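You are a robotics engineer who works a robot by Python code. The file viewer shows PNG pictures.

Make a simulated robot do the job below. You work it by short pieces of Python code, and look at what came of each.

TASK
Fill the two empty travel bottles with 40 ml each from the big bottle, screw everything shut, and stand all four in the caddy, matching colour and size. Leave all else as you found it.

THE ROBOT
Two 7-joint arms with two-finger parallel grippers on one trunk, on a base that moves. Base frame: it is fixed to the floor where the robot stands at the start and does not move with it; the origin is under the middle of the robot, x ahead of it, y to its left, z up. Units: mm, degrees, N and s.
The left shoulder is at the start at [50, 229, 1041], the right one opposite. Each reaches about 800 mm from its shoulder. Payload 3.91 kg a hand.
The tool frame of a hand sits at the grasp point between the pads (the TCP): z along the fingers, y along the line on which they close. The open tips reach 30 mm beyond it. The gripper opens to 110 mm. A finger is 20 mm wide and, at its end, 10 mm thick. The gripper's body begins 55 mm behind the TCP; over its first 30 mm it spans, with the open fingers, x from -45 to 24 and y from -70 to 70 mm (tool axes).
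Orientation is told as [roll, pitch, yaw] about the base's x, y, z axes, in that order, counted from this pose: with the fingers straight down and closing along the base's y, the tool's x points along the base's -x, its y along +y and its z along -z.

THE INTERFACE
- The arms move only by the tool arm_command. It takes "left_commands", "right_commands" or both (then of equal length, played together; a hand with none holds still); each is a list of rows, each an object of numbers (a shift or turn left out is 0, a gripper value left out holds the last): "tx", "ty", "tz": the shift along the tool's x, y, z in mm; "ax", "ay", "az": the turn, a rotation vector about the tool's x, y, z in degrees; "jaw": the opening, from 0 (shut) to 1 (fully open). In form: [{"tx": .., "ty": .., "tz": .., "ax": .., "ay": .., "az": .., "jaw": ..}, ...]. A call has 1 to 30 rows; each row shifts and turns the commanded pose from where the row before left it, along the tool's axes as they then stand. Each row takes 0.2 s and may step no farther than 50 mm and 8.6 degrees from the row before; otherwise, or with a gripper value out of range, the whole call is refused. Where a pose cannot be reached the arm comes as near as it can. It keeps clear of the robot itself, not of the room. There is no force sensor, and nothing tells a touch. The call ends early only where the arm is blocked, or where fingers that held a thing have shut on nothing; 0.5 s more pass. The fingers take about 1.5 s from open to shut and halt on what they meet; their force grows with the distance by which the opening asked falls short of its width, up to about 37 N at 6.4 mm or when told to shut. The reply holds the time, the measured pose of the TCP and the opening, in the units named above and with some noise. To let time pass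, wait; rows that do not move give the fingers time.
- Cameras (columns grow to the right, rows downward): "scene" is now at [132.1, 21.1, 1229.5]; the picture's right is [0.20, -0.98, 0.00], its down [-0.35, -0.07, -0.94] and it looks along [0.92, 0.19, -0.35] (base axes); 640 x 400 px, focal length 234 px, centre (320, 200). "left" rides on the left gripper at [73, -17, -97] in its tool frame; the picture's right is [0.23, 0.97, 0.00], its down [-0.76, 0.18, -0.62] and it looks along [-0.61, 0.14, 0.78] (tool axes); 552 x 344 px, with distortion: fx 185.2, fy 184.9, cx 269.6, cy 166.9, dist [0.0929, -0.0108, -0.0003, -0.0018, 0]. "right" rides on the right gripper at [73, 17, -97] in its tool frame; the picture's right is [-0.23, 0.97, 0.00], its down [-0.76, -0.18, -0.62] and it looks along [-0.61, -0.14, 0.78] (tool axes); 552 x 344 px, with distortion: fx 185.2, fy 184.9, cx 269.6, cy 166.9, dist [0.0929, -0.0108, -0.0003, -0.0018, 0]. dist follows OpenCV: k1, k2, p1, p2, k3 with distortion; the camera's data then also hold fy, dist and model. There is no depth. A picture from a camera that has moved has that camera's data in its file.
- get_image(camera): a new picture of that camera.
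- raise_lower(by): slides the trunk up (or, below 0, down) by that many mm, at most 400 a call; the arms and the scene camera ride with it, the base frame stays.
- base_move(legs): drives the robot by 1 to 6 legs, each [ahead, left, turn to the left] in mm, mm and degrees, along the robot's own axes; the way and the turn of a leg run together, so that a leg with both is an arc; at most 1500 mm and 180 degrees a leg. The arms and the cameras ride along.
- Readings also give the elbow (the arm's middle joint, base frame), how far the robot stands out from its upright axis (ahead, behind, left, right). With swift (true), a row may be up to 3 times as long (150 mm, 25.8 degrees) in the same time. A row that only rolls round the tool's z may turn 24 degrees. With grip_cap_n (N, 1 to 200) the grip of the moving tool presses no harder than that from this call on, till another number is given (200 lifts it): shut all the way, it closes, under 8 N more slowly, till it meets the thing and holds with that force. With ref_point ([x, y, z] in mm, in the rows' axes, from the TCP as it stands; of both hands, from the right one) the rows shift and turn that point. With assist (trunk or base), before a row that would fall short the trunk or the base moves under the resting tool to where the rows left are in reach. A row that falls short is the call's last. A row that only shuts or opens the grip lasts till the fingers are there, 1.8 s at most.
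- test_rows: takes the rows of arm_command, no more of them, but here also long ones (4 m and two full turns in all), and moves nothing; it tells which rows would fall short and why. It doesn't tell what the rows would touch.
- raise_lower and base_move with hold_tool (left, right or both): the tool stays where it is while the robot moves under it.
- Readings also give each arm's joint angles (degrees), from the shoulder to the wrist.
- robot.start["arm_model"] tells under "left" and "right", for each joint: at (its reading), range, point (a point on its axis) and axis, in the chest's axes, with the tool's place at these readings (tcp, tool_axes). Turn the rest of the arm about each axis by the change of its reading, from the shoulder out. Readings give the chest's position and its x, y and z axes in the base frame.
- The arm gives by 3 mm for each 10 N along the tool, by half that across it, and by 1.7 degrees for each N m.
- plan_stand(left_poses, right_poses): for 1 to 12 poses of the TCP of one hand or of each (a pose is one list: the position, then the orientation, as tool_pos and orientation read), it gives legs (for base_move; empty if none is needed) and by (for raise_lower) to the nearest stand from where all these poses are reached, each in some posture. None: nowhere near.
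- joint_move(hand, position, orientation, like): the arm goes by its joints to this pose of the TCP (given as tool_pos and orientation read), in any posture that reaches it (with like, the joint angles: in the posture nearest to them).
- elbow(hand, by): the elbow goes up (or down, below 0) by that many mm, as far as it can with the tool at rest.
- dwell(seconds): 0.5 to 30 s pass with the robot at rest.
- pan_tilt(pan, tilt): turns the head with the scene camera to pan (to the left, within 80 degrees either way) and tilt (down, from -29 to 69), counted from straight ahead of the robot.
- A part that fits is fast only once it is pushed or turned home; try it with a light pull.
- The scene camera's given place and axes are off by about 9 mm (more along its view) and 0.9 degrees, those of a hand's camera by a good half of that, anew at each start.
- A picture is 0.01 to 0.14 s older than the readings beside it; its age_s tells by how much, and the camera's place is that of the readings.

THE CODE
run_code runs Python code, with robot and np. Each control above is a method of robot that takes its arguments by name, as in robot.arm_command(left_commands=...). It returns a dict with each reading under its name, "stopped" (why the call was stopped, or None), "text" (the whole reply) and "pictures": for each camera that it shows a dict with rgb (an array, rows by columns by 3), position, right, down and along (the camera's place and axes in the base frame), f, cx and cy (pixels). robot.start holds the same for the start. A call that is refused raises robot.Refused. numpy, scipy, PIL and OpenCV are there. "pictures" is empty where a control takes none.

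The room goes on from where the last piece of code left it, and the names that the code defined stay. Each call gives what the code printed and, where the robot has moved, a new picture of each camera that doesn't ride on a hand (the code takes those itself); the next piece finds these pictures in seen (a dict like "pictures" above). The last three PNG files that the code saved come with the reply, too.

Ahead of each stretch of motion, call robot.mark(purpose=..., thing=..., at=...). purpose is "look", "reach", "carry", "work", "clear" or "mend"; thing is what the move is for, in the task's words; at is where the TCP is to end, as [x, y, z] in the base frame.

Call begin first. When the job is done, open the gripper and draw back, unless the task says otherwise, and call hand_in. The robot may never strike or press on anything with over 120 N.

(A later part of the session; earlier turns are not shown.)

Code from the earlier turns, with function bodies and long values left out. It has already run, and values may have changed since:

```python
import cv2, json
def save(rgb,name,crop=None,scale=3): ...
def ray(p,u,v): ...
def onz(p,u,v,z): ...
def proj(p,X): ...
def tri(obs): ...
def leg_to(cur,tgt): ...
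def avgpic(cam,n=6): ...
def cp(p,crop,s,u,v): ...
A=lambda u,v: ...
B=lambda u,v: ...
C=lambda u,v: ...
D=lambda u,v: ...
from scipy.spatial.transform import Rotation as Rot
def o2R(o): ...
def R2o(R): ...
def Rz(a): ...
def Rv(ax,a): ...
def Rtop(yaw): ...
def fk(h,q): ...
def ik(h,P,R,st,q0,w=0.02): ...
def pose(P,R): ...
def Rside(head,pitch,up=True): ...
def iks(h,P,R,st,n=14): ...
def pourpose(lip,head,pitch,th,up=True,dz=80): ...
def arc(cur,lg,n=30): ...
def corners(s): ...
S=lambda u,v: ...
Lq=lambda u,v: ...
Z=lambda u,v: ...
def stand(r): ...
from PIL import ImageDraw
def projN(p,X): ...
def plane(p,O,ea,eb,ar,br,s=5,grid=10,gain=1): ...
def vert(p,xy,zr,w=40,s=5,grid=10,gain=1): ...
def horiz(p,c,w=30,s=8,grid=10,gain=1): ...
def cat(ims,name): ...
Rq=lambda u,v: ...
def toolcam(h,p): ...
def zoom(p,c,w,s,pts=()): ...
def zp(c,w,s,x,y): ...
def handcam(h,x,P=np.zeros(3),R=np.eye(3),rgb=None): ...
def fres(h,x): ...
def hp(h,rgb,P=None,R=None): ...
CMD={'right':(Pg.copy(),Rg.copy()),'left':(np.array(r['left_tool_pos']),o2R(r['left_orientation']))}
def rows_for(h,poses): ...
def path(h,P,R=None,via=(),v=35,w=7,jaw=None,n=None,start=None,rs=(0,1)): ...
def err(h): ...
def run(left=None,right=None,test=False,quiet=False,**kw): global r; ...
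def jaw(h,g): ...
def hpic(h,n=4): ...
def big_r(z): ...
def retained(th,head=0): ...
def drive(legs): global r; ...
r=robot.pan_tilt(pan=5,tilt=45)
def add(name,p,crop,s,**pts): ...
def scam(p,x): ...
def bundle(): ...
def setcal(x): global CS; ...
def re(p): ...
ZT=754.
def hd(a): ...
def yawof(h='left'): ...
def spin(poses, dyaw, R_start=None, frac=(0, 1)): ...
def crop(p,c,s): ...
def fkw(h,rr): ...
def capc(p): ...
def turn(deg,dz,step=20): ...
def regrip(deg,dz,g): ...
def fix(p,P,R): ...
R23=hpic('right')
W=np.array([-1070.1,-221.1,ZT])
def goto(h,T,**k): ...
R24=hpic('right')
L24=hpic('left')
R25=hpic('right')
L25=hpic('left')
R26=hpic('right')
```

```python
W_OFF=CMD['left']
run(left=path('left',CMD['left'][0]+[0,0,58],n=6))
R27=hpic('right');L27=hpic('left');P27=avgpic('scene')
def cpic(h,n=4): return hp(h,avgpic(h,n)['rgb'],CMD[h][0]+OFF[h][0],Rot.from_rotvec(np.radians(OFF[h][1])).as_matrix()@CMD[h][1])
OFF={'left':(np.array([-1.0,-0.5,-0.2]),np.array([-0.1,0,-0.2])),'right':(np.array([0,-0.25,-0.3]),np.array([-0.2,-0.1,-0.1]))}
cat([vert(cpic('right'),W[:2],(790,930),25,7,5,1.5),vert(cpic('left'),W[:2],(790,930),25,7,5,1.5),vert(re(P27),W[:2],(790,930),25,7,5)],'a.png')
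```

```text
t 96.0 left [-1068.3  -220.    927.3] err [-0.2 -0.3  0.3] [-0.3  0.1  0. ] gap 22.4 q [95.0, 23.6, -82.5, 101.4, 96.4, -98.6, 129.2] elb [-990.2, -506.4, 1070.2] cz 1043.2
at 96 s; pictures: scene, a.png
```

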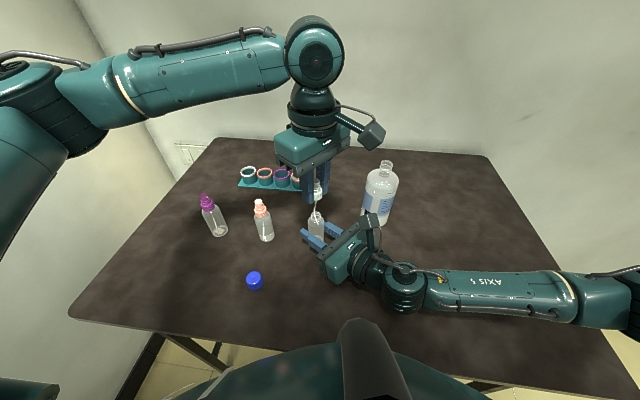

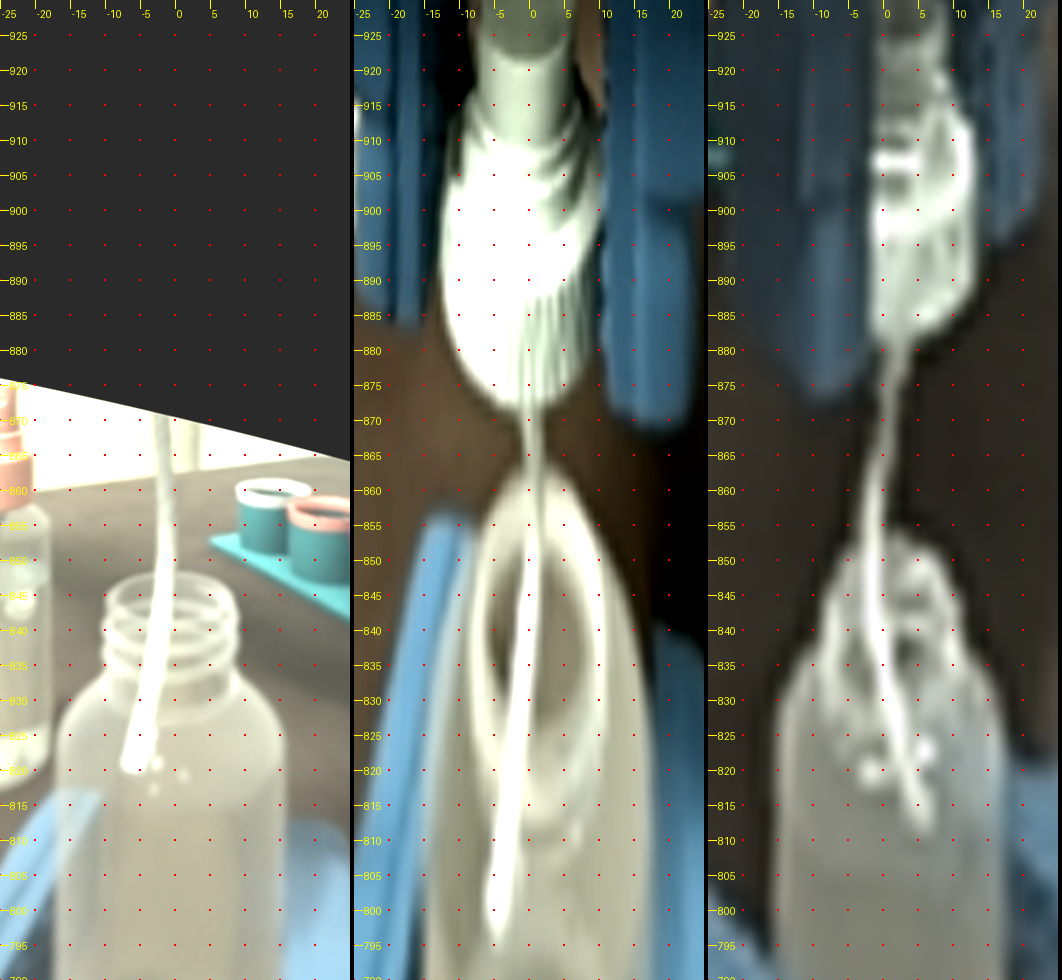

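```python
def vobs(p,xy,a,z):
    d=np.array([xy[0],xy[1],0.])-p['position'];d[2]=0;d/=np.linalg.norm(d)
    X=np.array([xy[0],xy[1],z])+a*np.array([d[1],-d[0],0]);return (p,*[float(t) for t in projN(p,X)])
R27=cpic('right');L27=cpic('left')
tip,e=tri([vobs(R27,W,-6,820.5),vobs(L27,W,-4.5,798),vobs(re(P27),W,5.5,812)]);print(tip,e)
mouth,e=tri([vobs(R27,W,-0.5,845),vobs(L27,W,1,845),vobs(re(P27),W,1,843)]);print(mouth,e)
TIPW=CMD['left'][1].T@(tip-CMD['left'][0]-OFF['left'][0]);print(TIPW)
d=tip-mouth;d[2]=0
pl=path('left',CMD['left'][0]-0.85*d+[0,0,38],via=[CMD['left'][0]-0.85*d+[0,0,10]],n=5)
run(left=pl)
W_OUT=CMD['left']
R28=cpic('right');L28=cpic('left');P28=avgpic('scene')
cat([vert(R28,W[:2],(790,900),25,8,5),vert(L28,W[:2],(790,900),25,8,5),vert(re(P28),W[:2],(790,900),25,8,5)],'a.png')
```

```text
[-1060.9  -214.7   826.4] [1.1, 1.3, 1.3]
[-1069.9  -220.5   844.8] [0.7, 1.1, 1.1]
[  9.7   2.9 100.7]
t 97.4 left [-1075.9  -224.9   965.3] err [ 0.7  0.7 -0. ] [-0.3  0.1  0. ] gap 22.4 q [98.3, 23.2, -79.8, 98.1, 99.6, -102.4, 127.2] elb [-986.9, -503.6, 1088.5] cz 1043.2
at 97 s; pictures: scene, a.png
```

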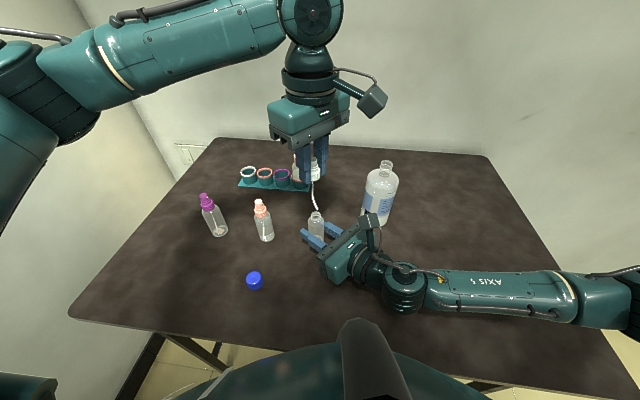

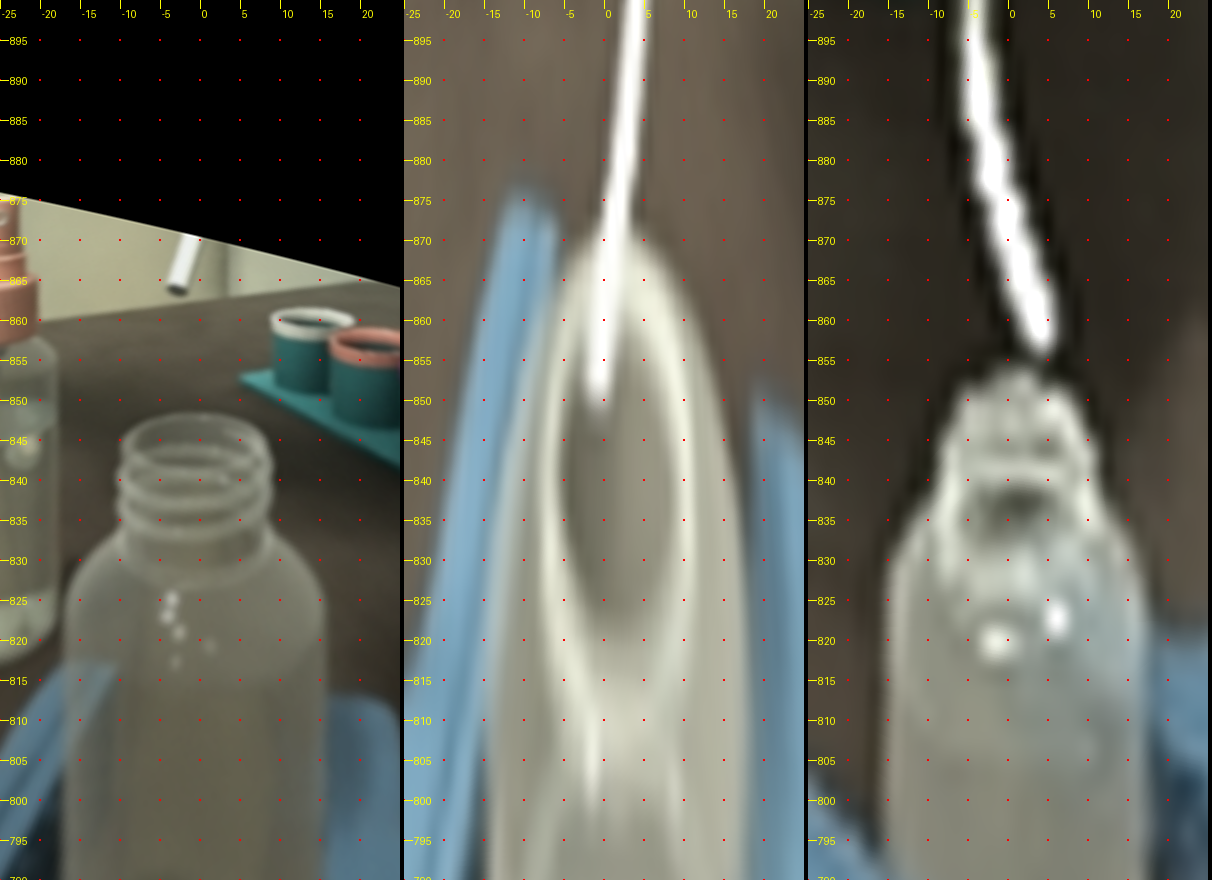

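```python
def boxpts(x,y,z,st=8):
    g=np.meshgrid(*[np.linspace(a,b,max(2,int((b-a)/st)+1)) for a,b in (x,y,z)],indexing='ij');P=np.stack([a.ravel() for a in g],1)
    m=np.zeros(len(P),bool)
    for k,(a,b) in enumerate((x,y,z)): m|=np.isclose(P[:,k],a)|np.isclose(P[:,k],b)
    return P[m]
def handpts(h,g):
    s=-17 if h=='left' else 17;g=g/2
    B=[boxpts((-10,10),(g,g+12),(8,30),5),boxpts((-10,10),(-g-12,-g),(8,30),5),boxpts((-11,11),(g,g+18),(-55,8)),boxpts((-11,11),(-g-18,-g),(-55,8)),
       boxpts((-24,24),(-66,66),(-105,-55)),boxpts((-45,-24),(-30,30),(-115,-62)),boxpts((-38,38),(-38,38),(-150,-105),12),boxpts((-48,48),(-48,48),(-235,-150),16),boxpts((60,96),(s-17,s+22),(-135,-95))]
    return np.vstack(B)
OBJ={'big':[(-1149.5,-91.5,32,754,880),(-1149.5,-91.5,22,880,892),(-1149.5,-91.5,12,892,917)],
     'white':[(-1070,-221,16.5,754,830),(-1070,-221,10,830,846)],
     'salmon':[(-1072,-330,16.5,754,830),(-1072,-330,11.5,830,867)],
     'purple':[(-1075,-440.5,17,754,834),(-1075,-440.5,11.5,834,870)],
     'flip':[(-1251.5,-284,24,754,789),(-1251.5,-284,19,789,830),(-1251.5,-284,13,830,853)],
     'rings':[(-1253,-333.7,22,754,789),(-1253,-380,21,754,789),(-1254,-427,21,754,789)],
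     'cap':[(-965.5,-325,14,754,776)]}
def cyl_d(X,c):
    dr=np.hypot(X[:,0]-c[0],X[:,1]-c[1])-c[2];dz=np.maximum(X[:,2]-c[4],c[3]-X[:,2])
    return np.where((dr<0)&(dz<0),np.maximum(dr,dz),np.hypot(np.maximum(dr,0),np.maximum(dz,0))).min()
from scipy.spatial import cKDTree
HELD={'left':None,'right':None}
def clear(left=None,right=None,skip=()):
    d={'left':left or [],'right':right or []};n=max(len(left or []),len(right or []));g={h:r[h+'_finger_gap'] for h in d};best={}
    cur={h:CMD[h] for h in d}
    for i in range(n):
        for f in (0.5,1):
            X={}
            for h in d:
                p=d[h][min(i,len(d[h])-1)] if d[h] else CMD[h]
                if len(p)>2 and p[2]: g[h]=p[2]
                pts=handpts(h,g[h])
                if HELD[h] is not None: pts=np.vstack([pts,HELD[h]])
                X[h]=f*(pts@p[1].T+p[0])+(1-f)*(pts@cur[h][1].T+cur[h][0])
                if f==1:cur[h]=p
                if d[h]:
                    for k,cs in list(OBJ.items())+[('table',None)]:
                        if k in skip: continue
                        v=X[h][:,2].min()-ZT if cs is None else min(cyl_d(X[h],c) for c in cs)
                        if v<best.get((h[0],k),(1e9,))[0]:best[h[0],k]=(round(v,1),i)
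            v=cKDTree(X['left']).query(X['right'])[0].min()
            if v<best.get('hands',(1e9,))[0]:best['hands']=(round(v,1),i)
    print({k:(float(v[0]),v[1]) for k,v in best.items() if v[0]<45})
HELD['left']=np.array([[TIPW[0]*s*s,TIPW[1]*s*s,30+71*s] for s in np.linspace(0,1,10)])
BIG=np.array([-1149.5,-91.5,ZT]);HB=218;RB=Rside(HB,10)
P,R=CMD['right']
preB=BIG-80*hd(HB)+[0,0,108]
pr=path('right',preB,RB,via=[P-110*hd(230)+[0,0,10],P-150*hd(230)+40*hd(140)+[0,0,50],preB-25*hd(HB)],v=32,rs=(0.2,1))
pr=[(p[0],p[1],90 if i>=5 else None) for i,p in enumerate(pr)]
LV=W+115*hd(320)-45*hd(50)+[0,0,143]
pl=path('left',LV,via=[CMD['left'][0]+[60,-40,10],LV+[5,10,60]],n=len(pr))
r['right_finger_gap']=50;clear(pl,pr)
c=hp('left',None,LV,CMD['left'][1]);print([proj(c,W+[0,0,z]) for z in (0,55,91,110)])
print(len(pr),run(left=pl,right=pr,test=True))
```

```text
{('l', 'white'): (18.8, 0), ('l', 'salmon'): (26.0, 10), ('l', 'cap'): (30.5, 10), ('l', 'table'): (42.0, 10), ('r', 'big'): (34.3, 10), ('r', 'white'): (7.9, 1), ('r', 'table'): (11.5, 0)}
[array([159.6,  11.8]), array([125.1,  10.7]), array([87.1,  9.1]), array([57.5,  7.8])]
11 every row is in reach
at 97 s; pictures: scene
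```

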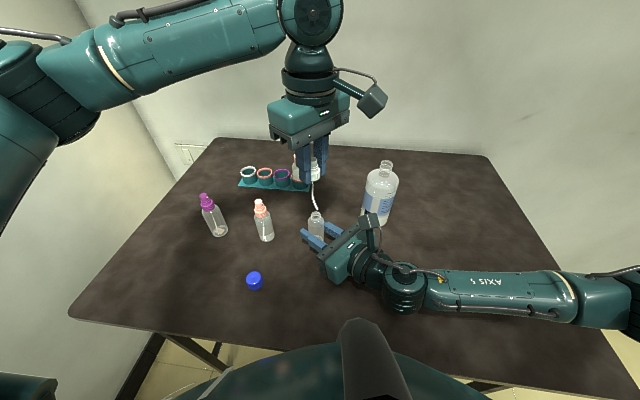

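```python
LV=W+112*hd(320)-25*hd(50)+[0,0,143];RLV=Rtop(218)
pl=path('left',LV,RLV,via=[CMD['left'][0]+[60,-50,10],LV+[0,0,60]],n=len(pr))
c=hp('left',None,LV,RLV);print([proj(c,W+[0,0,z]) for z in (0,55,91,110)],c['position'])
robot.mark(purpose="reach",thing="big bottle",at=list(BIG-8*hd(HB)+[0,0,105]))
run(right=jaw('right',50));clear(pl,pr)
R29=cpic('right')
run(left=pl,right=pr)
R30=cpic('right');L30=cpic('left');P30=avgpic('scene')
save(L30['rgb'],'a.png',None,2)
cat([vert(R30,BIG[:2],(725,935),42,4.5),vert(re(P30),BIG[:2],(725,935),42,4.5),vert(L30,W[:2],(725,880),22,6,5),vert(R29,W[:2],(725,880),22,6,5)],'b.png')
```

```text
[array([166.3,  66.9]), array([139.7,  79.8]), array([112.8,  92.5]), array([ 93.3, 101.5])] [-952.7 -255.2  991.3]
t 98.0 right [-1063.5  -213.3   796. ] err [-0.1 -0.6 -0.4] [-0.2 -0.  -0.1] gap 50.5 q [55.9, 35.6, -97.0, 118.6, -29.6, -37.8, -90.8] elb [-918.9, 225.8, 892.4] cz 1043.2
{('l', 'white'): (18.8, 0), ('l', 'cap'): (25.8, 10), ('l', 'table'): (42.0, 10), ('r', 'big'): (34.3, 10), ('r', 'white'): (8.1, 1), ('r', 'table'): (11.5, 0)}
t 100.7 left [-1000.4  -312.2   897. ] err [-0.7 -1.2  0.3] [-0.3  0.2  0. ] gap 22.4 q [93.2, 44.7, -84.1, 124.8, 96.5, -95.5, 118.2] elb [-927.9, -603.9, 1057.2] cz 1042.7
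t 100.7 right [-1086.5   -42.2   862. ] err [ 1.8 -0.3 -1. ] [-0.3  0.2 -0. ] gap 89.4 q [56.5, 67.5, -88.9, 133.1, -32.2, -30.9, -81.8] elb [-818.8, 337.2, 965.5] cz 1042.7
at 101 s; pictures: scene, a.png, b.png
```

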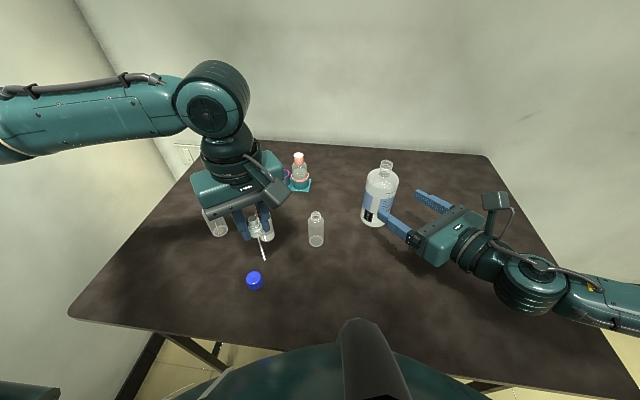

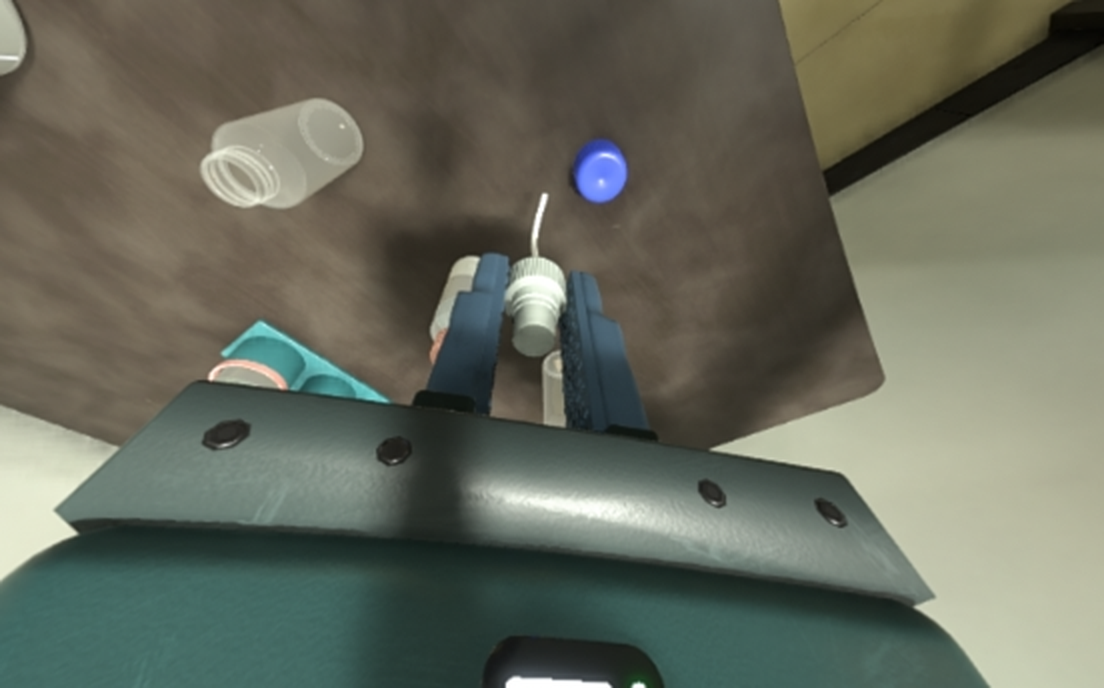

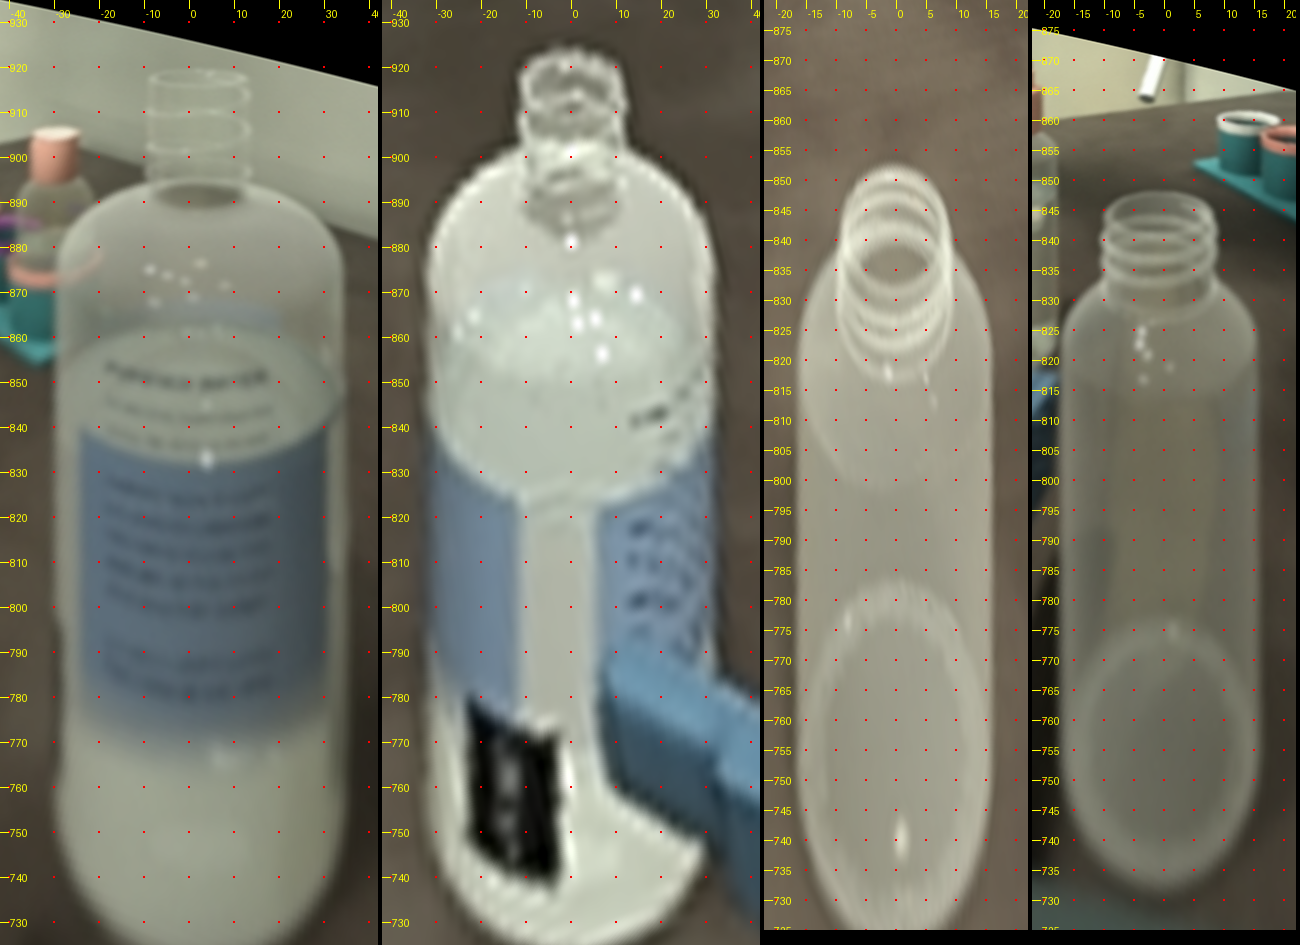

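```python
GB=BIG-8*hd(HB)+2.3*hd(HB-90)+[0,0,105.5]
run(right=path('right',GB,n=5)+[(GB,RB,0)])
BIG_G=CMD['right']
R31=cpic('right');P31=avgpic('scene')
save(R31['rgb'],'a.png',None,2)
ax=R31['P']+8*hd(HB);print(ax)
cat([vert(R31,ax[:2],(790,935),42,6.5,5),vert(re(P31),BIG[:2],(790,935),42,6.5,5)],'b.png')
```

```text
t 103.2 right [-1144.6   -84.8   859.5] err [ 0.4 -1.   0.5] [-0.3  0.3 -0. ] gap 63.9 q [64.1, 54.3, -91.5, 121.4, -24.0, -31.7, -84.9] elb [-882.4, 300.2, 958.9] cz 1043.4
[-1150.9   -89.9   859.2]
at 103 s; pictures: scene, a.png, b.png
```

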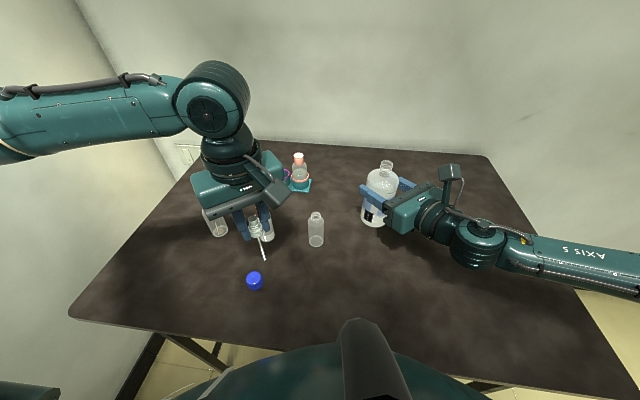

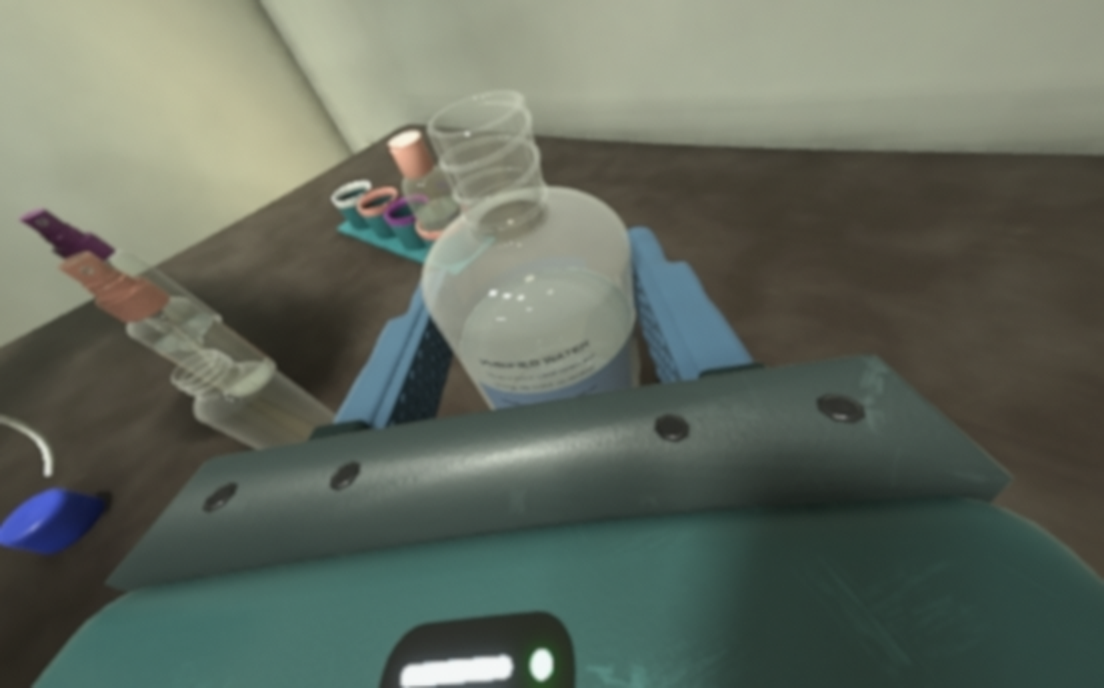

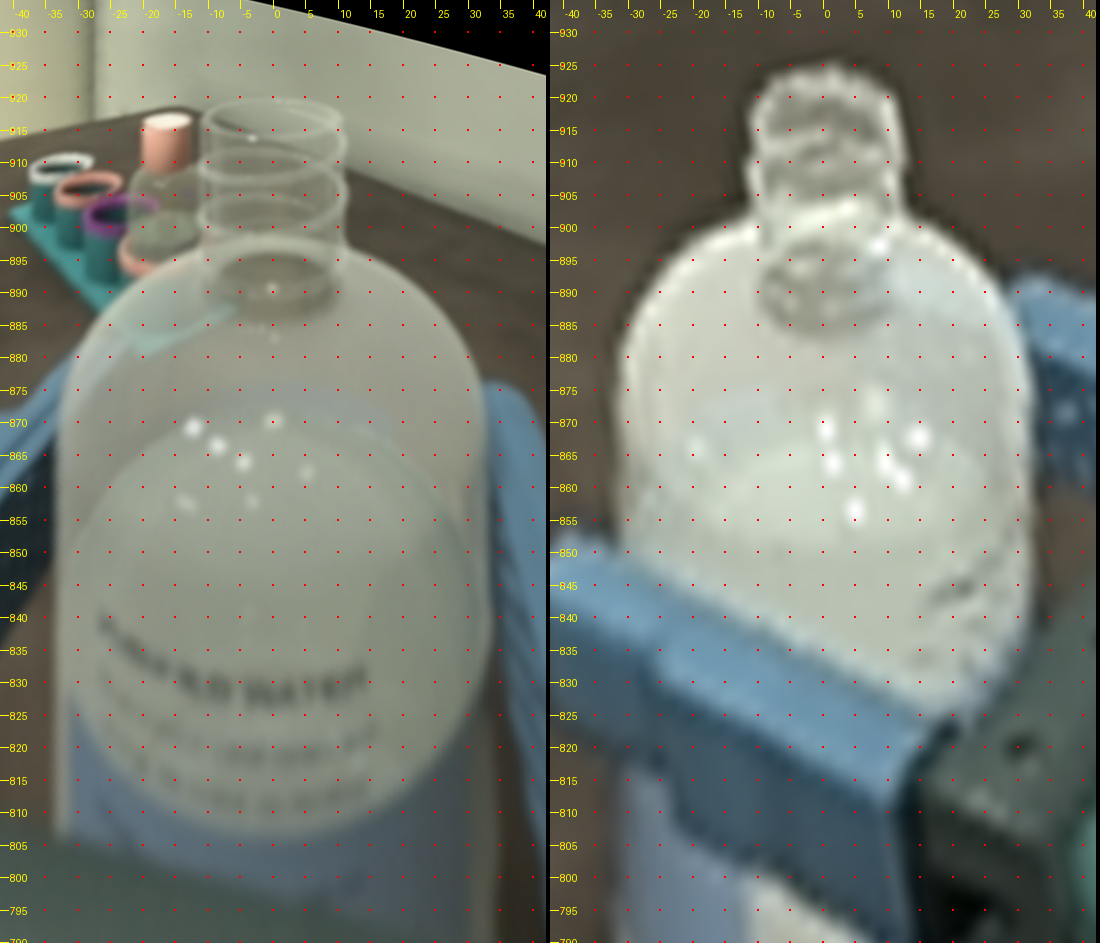

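```python
def bigheld(P,R,axis_xy):
    pts=[]
    for z,rr in [(0,26),(8,32),(40,32),(80,32),(118,32),(126,29),(133,22),(138,12),(146,11.8),(154,11.8),(160,11.8),(162.5,10.8)]:
        for a in range(0,360,15): pts.append(np.array([axis_xy[0],axis_xy[1],ZT+z])+rr*hd(a))
    return (np.array(pts)-P)@R
HELD['right']=bigheld(R31['P'],RB,ax)
MOUTH=RB.T@(np.array([ax[0],ax[1],916.5])-R31['P']);LIP=MOUTH+[0,-9.5,0];print(LIP)
HP=230
def ppose(lip,th,head=None):
    head=HP if head is None else head
    R=Rv(hd(head),-th)@Rside(head,10)
    return (np.array(lip)-R@LIP-OFF['right'][0],R,None)
def ease(x): return 0.3*x+0.7*(0.5-0.5*np.cos(np.pi*x))
def bez(cps,t):
    from math import comb
    m=len(cps)-1;return sum(comb(m,i)*t**i*(1-t)**(m-i)*np.array(cps[i],float) for i in range(m+1))
def pourway(lip1,th1,n=22):
    lip0=BIG_G[0]+OFF['right'][0]+BIG_G[1]@LIP;out=[]
    for i in range(n+1):
        s=ease(i/n);a=ease(np.clip((i/n-0.08)/0.92,0,1))
        out.append(ppose(bez([lip0,lip0+[0,0,55],lip1-25*hd(HP+90)+[0,0,60],lip1],s),th1*a,HB+(HP-HB)*a))
    return out
LIP1=W-5*hd(HP+90)+[0,0,105]
pr=pourway(LIP1,70)[1:]
clear(None,pr,skip=('big',));print(run(right=pr+[ppose(LIP1-[0,0,8],t) for t in (75,80,85,88)],test=True))
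print([round((HELD['right']@p[1].T+p[0])[:,2].min()-ZT) for p in pr])
```

```text
[57.8 -9.5 -2.1]
{('r', 'white'): (8.7, 21), ('r', 'table'): (1.7, 0)}
every row is in reach
[3, 7, 10, 14, 18, 21, 24, 26, 27, 28, 29, 30, 30, 30, 31, 31, 31, 31, 31, 31, 31, 32]
at 103 s; pictures: scene
```

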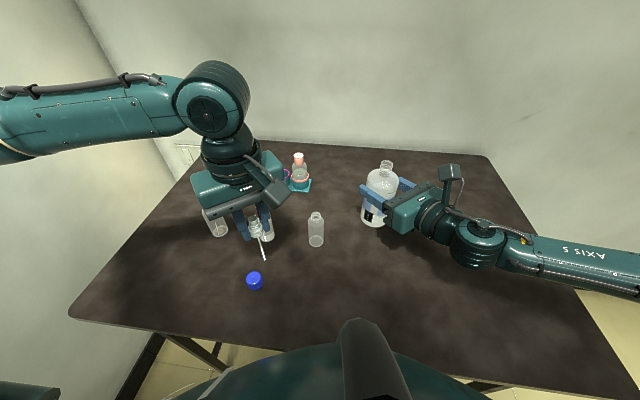

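```python
pr=pourway(LIP1,68)[1:]
robot.mark(purpose="carry",thing="big bottle",at=list(pr[-1][0]))
run(right=pr)
def pview(name,zr=(745,885),w=32,s=7,gain=1):
    a=cpic('right');b=cpic('left')
    cat([plane(a,[W[0],W[1],0],hd(HP-90),[0,0,1.],(-w,w),zr,s,5,gain),vert(b,W[:2],zr,w,s,5,gain)],name);return a,b
R32,L32=pview('a.png')
save(R32['rgb'],'b.png',None,2);save(L32['rgb'],'c.png',None,2)
```

```text
t 108.1 right [-1112.2  -175.1   846.6] err [-0.1  0.3 -0.8] [-0.1 -0.2 -0.1] gap 63.9 q [75.6, 36.3, -112.6, 119.2, -38.6, -51.3, -135.3] elb [-951.6, 228.5, 971.3] cz 1043.4
at 108 s; pictures: scene, a.png, b.png, c.png
```

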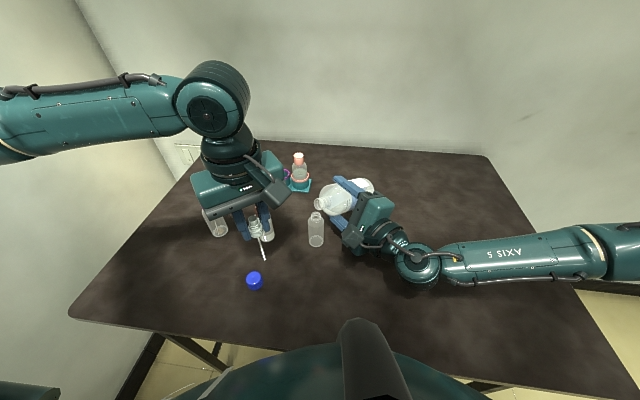

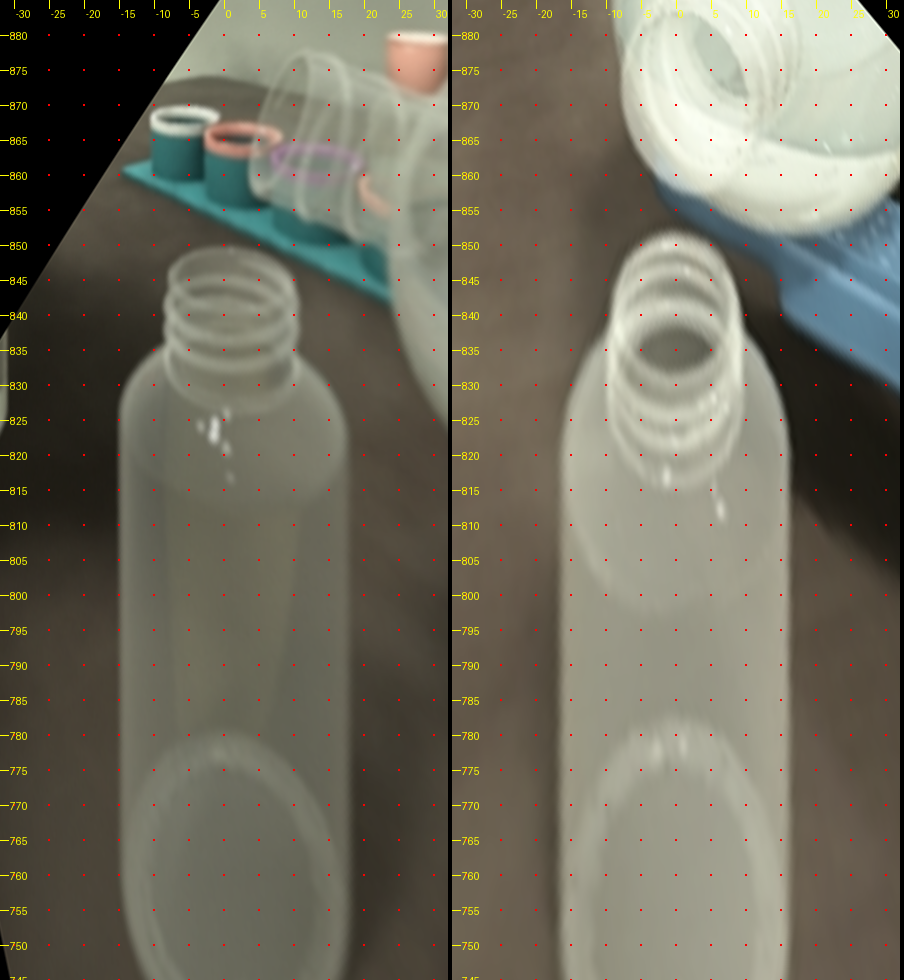

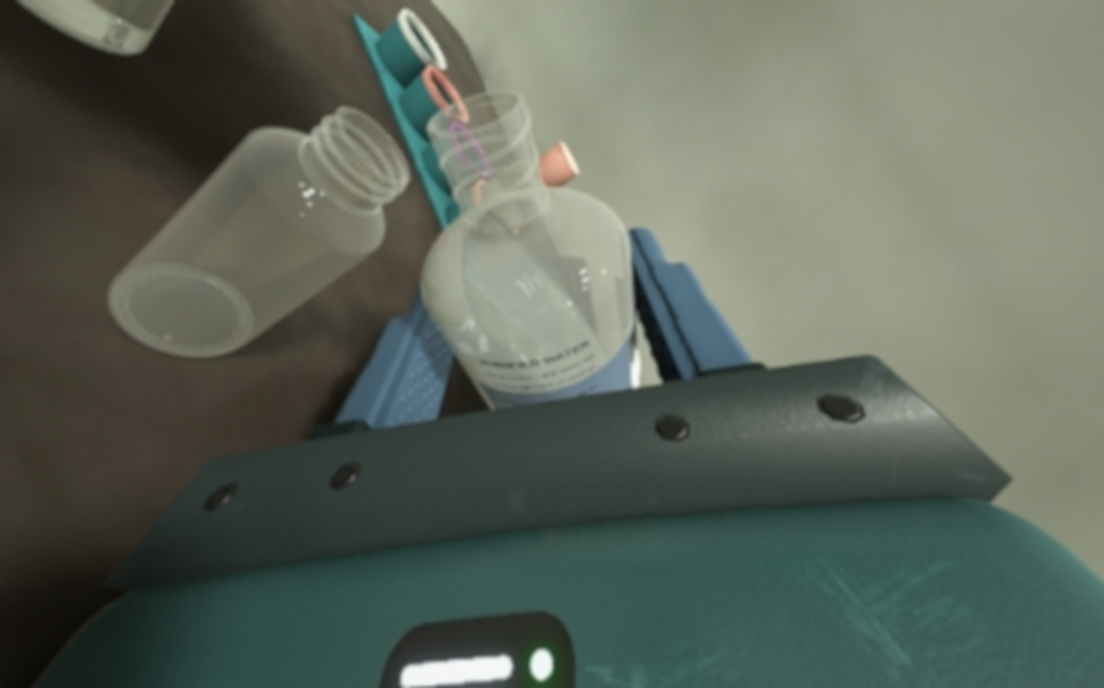

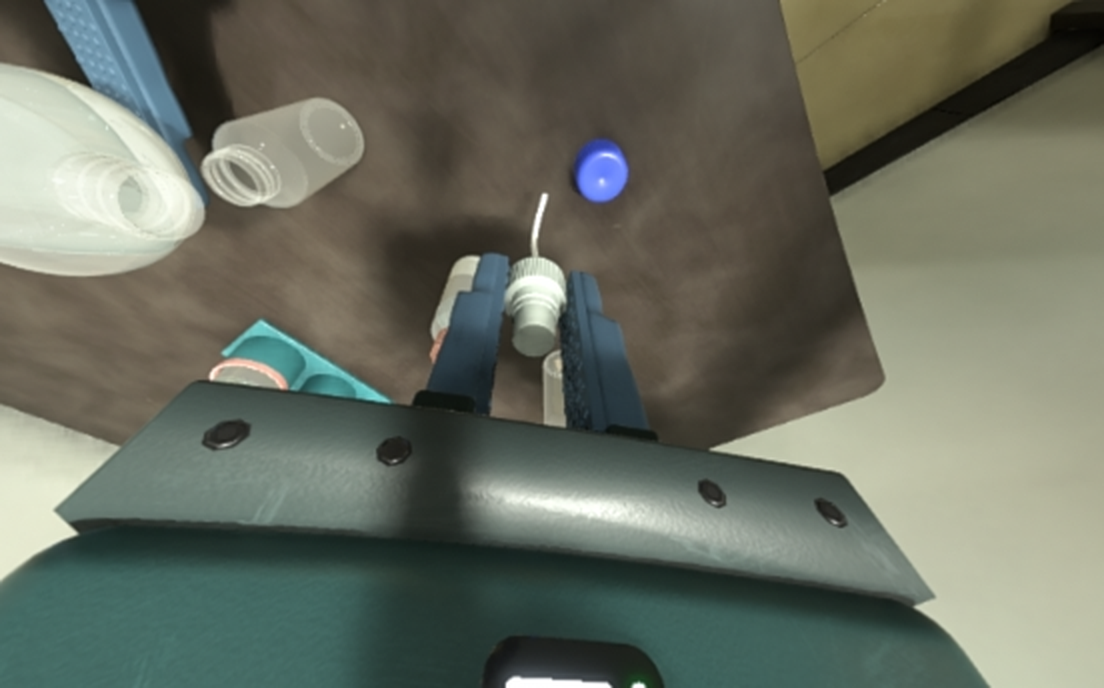

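```python
def circ(c,n,rad,N=24):
    n=np.array(n,float);a=np.cross(n,[0.3,0.5,0.81]);a/=np.linalg.norm(a);b=np.cross(n,a)
    t=np.linspace(0,2*np.pi,N,endpoint=False);return np.array(c)+rad*(np.cos(t)[:,None]*a+np.sin(t)[:,None]*b)
def look(p,c,w=25,s=12,curves=(),gain=1.8):
    c=np.array(c,float);d=c-p['position'];D=np.linalg.norm(d);d/=D
    ea=np.cross(d,[0,0,1.]);ea/=np.linalg.norm(ea);eb=np.cross(ea,d)
    im=plane(p,c,ea,eb,(-w,w),(-w,w),s,0,gain);dr=ImageDraw.Draw(im)
    for C,col in zip(curves,[(255,0,0),(0,0,255),(0,160,0),(255,0,255)]):
        for X in np.atleast_2d(C):
            v=X-p['position'];v=v*D/(v@d);x=(v@ea+w)*s;y=(w-v@eb)*s;dr.ellipse([x-1.5,y-1.5,x+1.5,y+1.5],fill=col)
    return im
def rims(a,b,name,zm=845,dz=12):
    mc=a['P']+a['R']@MOUTH;n=a['R']@(RB.T@[0,0,1.])
    cv=[circ(mc,n,10.3),circ([W[0],W[1],zm],[0,0,1],8.3),a['P']+a['R']@LIP]
    cat([look(p,[W[0]-2,W[1]+2,zm+dz],26,12,cv) for p in (a,b)],name)
rims(R32,L32,'a.png')
```

```text
at 108 s; pictures: a.png
```

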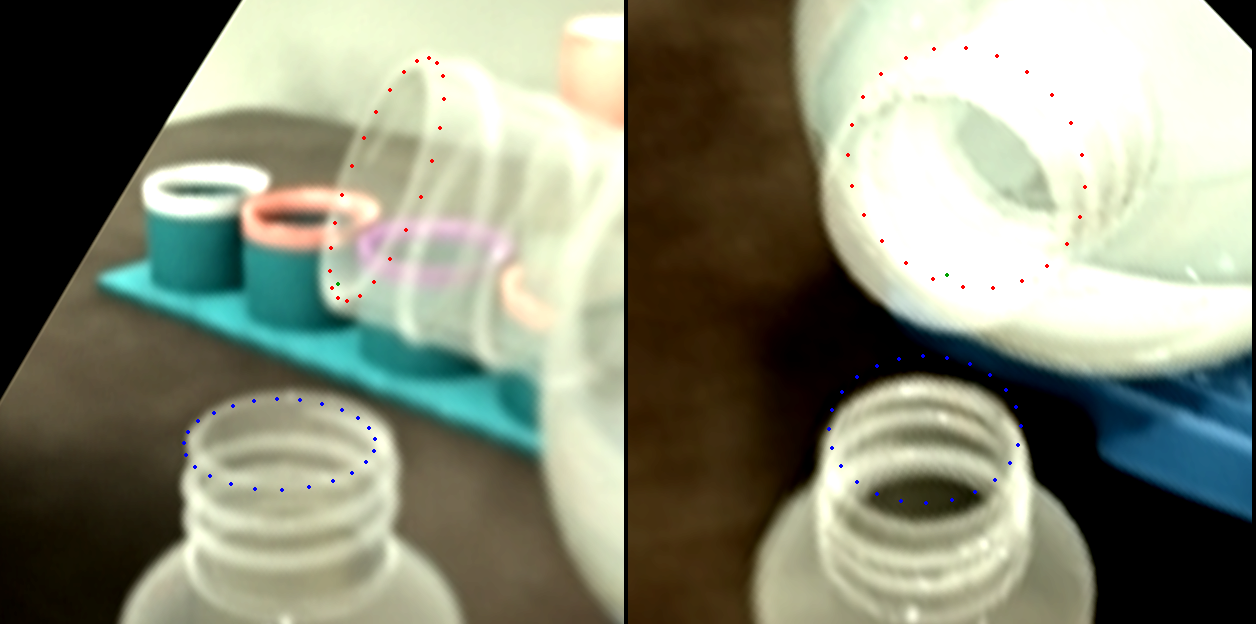

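```python
def sharp(p):
    q=dict(p);a=p['rgb'].astype(np.float32);b=cv2.GaussianBlur(a,(0,0),3)
    q['rgb']=np.clip(0.55*b+45+2.5*(a-b),0,255).astype(np.uint8);return q
def rims(a,b,name,zm=845,dz=12,draw=True):
    mc=a['P']+a['R']@MOUTH;n=a['R']@(RB.T@[0,0,1.])
    cv=[circ(mc,n,10.3,16),circ([W[0],W[1],zm],[0,0,1],8.3,16),a['P']+a['R']@LIP] if draw else []
    cat([look(sharp(p),[W[0]-2,W[1]+2,zm+dz],26,12,cv,1) for p in (a,b)],name)
R32=cpic('right',12);L32=cpic('left',12)
rims(R32,L32,'a.png');rims(R32,L32,'b.png',draw=False)
```

```text
at 108 s; pictures: a.png, b.png
```

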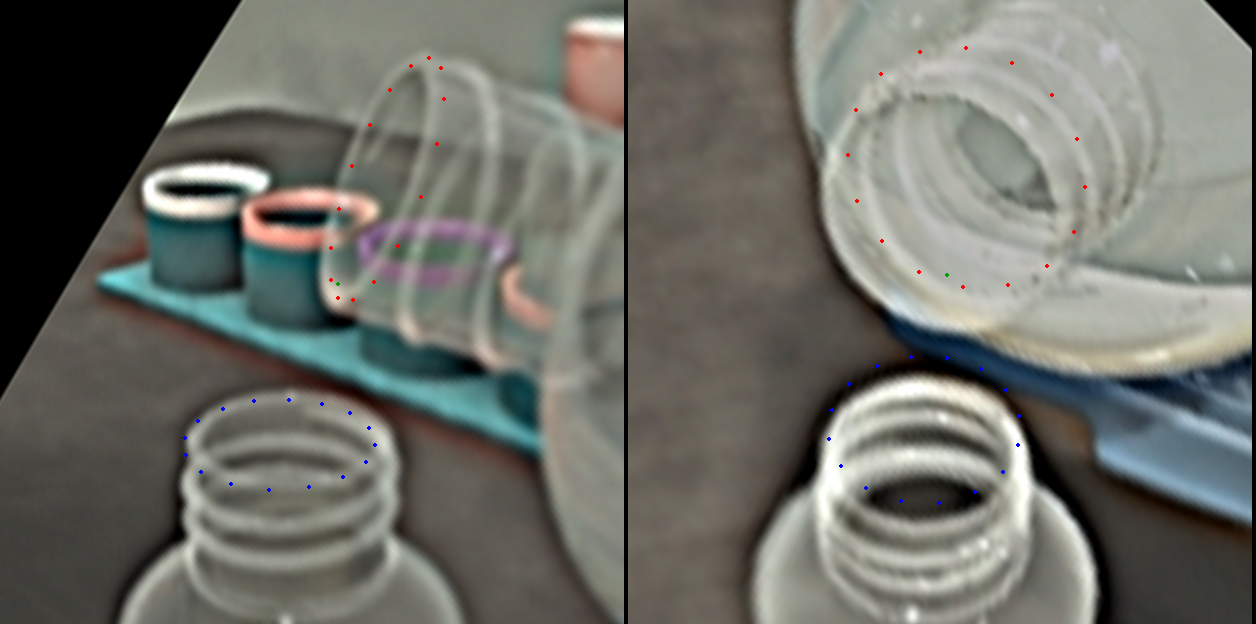

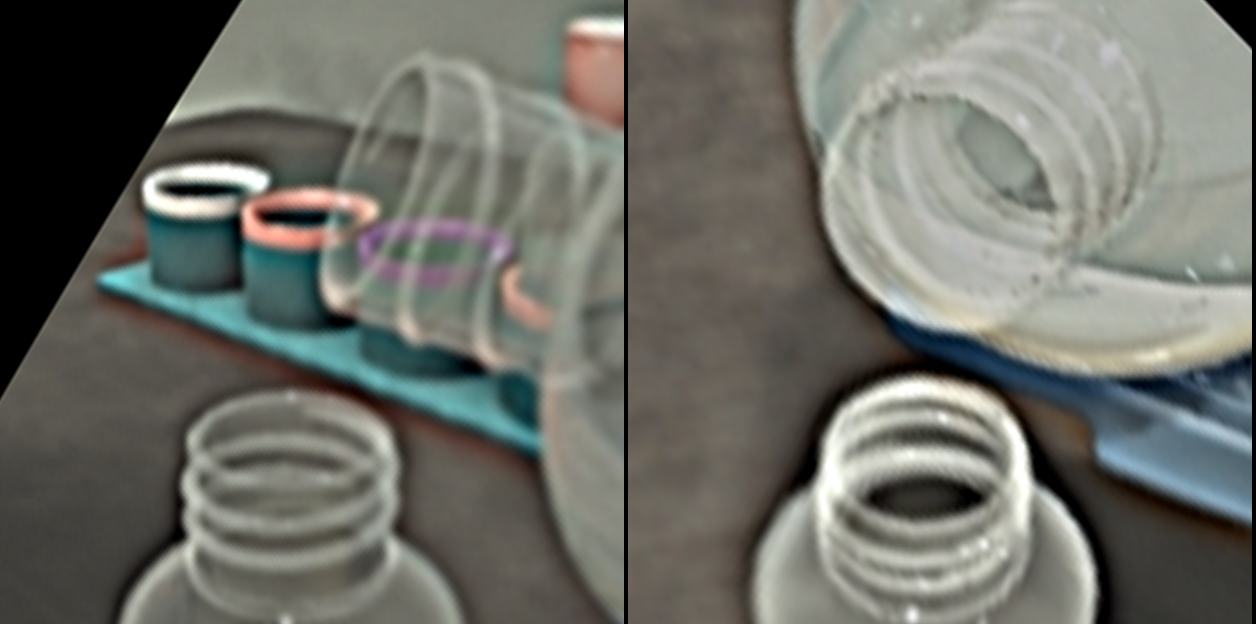

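```python
COR=0.8*hd(50)+1.3*hd(140)+[0,0,0.5]
def lipat(th,back=4.0): return W-back*hd(HP+90)+COR+[0,0,91.3+2.3+6*np.cos(np.radians(th))+2.2]
TH=68;LIPN=LIP1.copy()
def tilt(th,n,lip=None,quiet=True):
    global TH,LIPN
    lip=lipat(th) if lip is None else lip
    pr=[ppose(LIPN+(lip-LIPN)*ease((i+1)/n),TH+(th-TH)*ease((i+1)/n)) for i in range(n)]
    run(right=pr,quiet=quiet);TH=th;LIPN=lip
robot.mark(purpose="work",thing="pour 40 ml into the white travel bottle",at=list(ppose(lipat(80),80)[0]))
tilt(73.5,6,quiet=False)
def side(a,w=(-22,50),zr=(775,880),s=8,grid=5): return plane(a,[W[0],W[1],0],hd(HP-90),[0,0,1.],w,zr,s,grid)
R33=cpic('right');L33=cpic('left')
cat([side(sharp(R33)),look(sharp(L33),W+[0,0,90],45,7.5,gain=1)],'a.png')
```

```text
t 109.6 right [-1112.7  -173.7   845.1] err [ 0.3 -0.1 -0.2] [ 0.   0.1 -0.1] gap 63.9 q [76.9, 35.4, -114.9, 118.9, -40.4, -53.2, -138.1] elb [-957.9, 224.0, 974.6] cz 1042.9
at 110 s; pictures: scene, a.png
```

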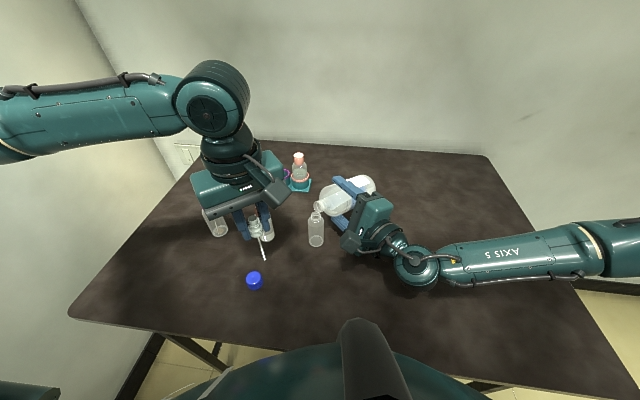

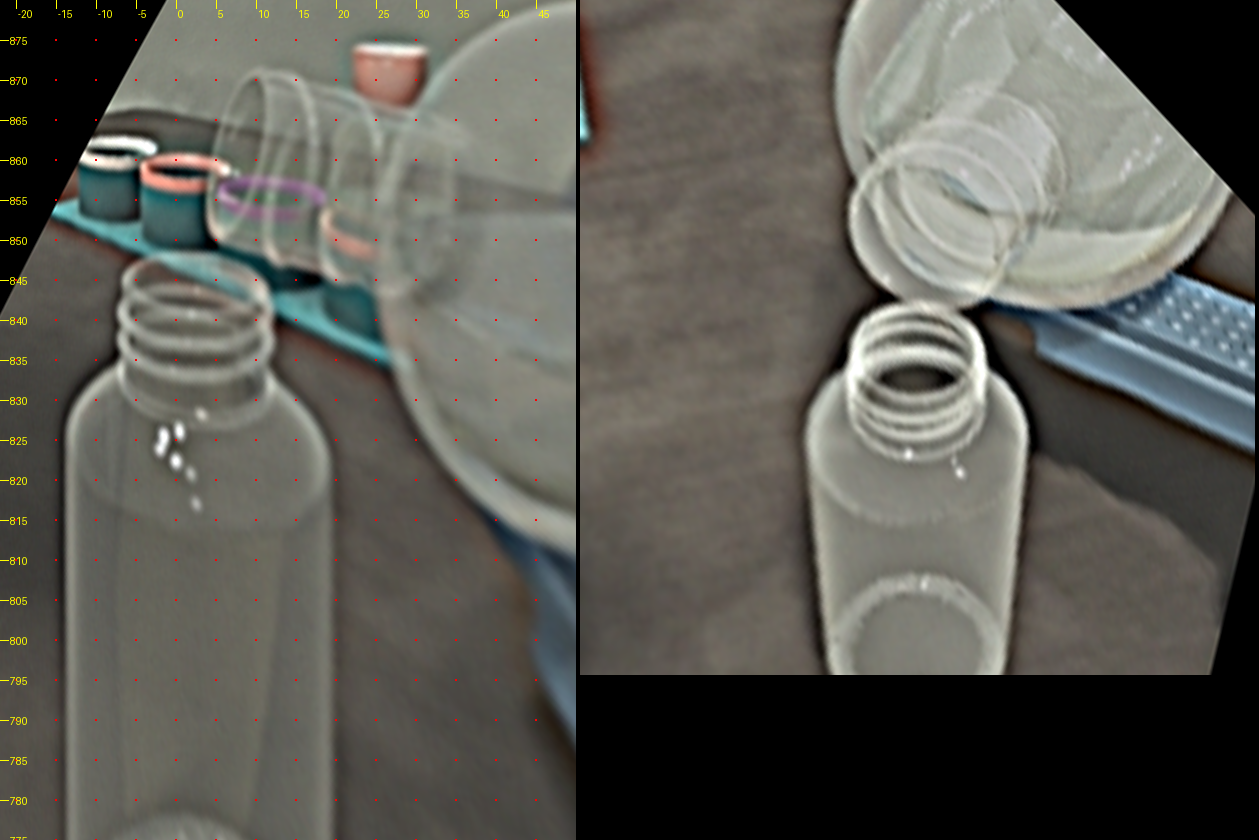

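```python
def shift(p,q,box):
    a=cv2.cvtColor(p['rgb'],cv2.COLOR_RGB2GRAY).astype(np.float32)[box[1]:box[3],box[0]:box[2]]
    b=cv2.cvtColor(q['rgb'],cv2.COLOR_RGB2GRAY).astype(np.float32)[box[1]:box[3],box[0]:box[2]]
    return np.round(cv2.findTransformECC(a,b,np.eye(2,3,dtype=np.float32),cv2.MOTION_TRANSLATION)[1][:,2],2).tolist()
print(shift(L32,L33,(112,45,190,110)))
COR=COR+1.0*hd(140)+[0,0,1.0]
ims=[]
def both(a,b): return [side(a,(-20,35),(740,875),5),vert(b,W[:2],(740,875),22,5,5)]
tilt(75.5,4)
a=cpic('right',2);b=cpic('left',2);ims+=both(a,b)
cat(ims,'a.png');print(r['t'])
cat([side(sharp(a)),look(sharp(b),W+[0,0,90],45,7.5,gain=1)],'b.png')
```

```text
[-0.07999999821186066, -0.0]
111.3
at 112 s; pictures: scene, a.png, b.png
```

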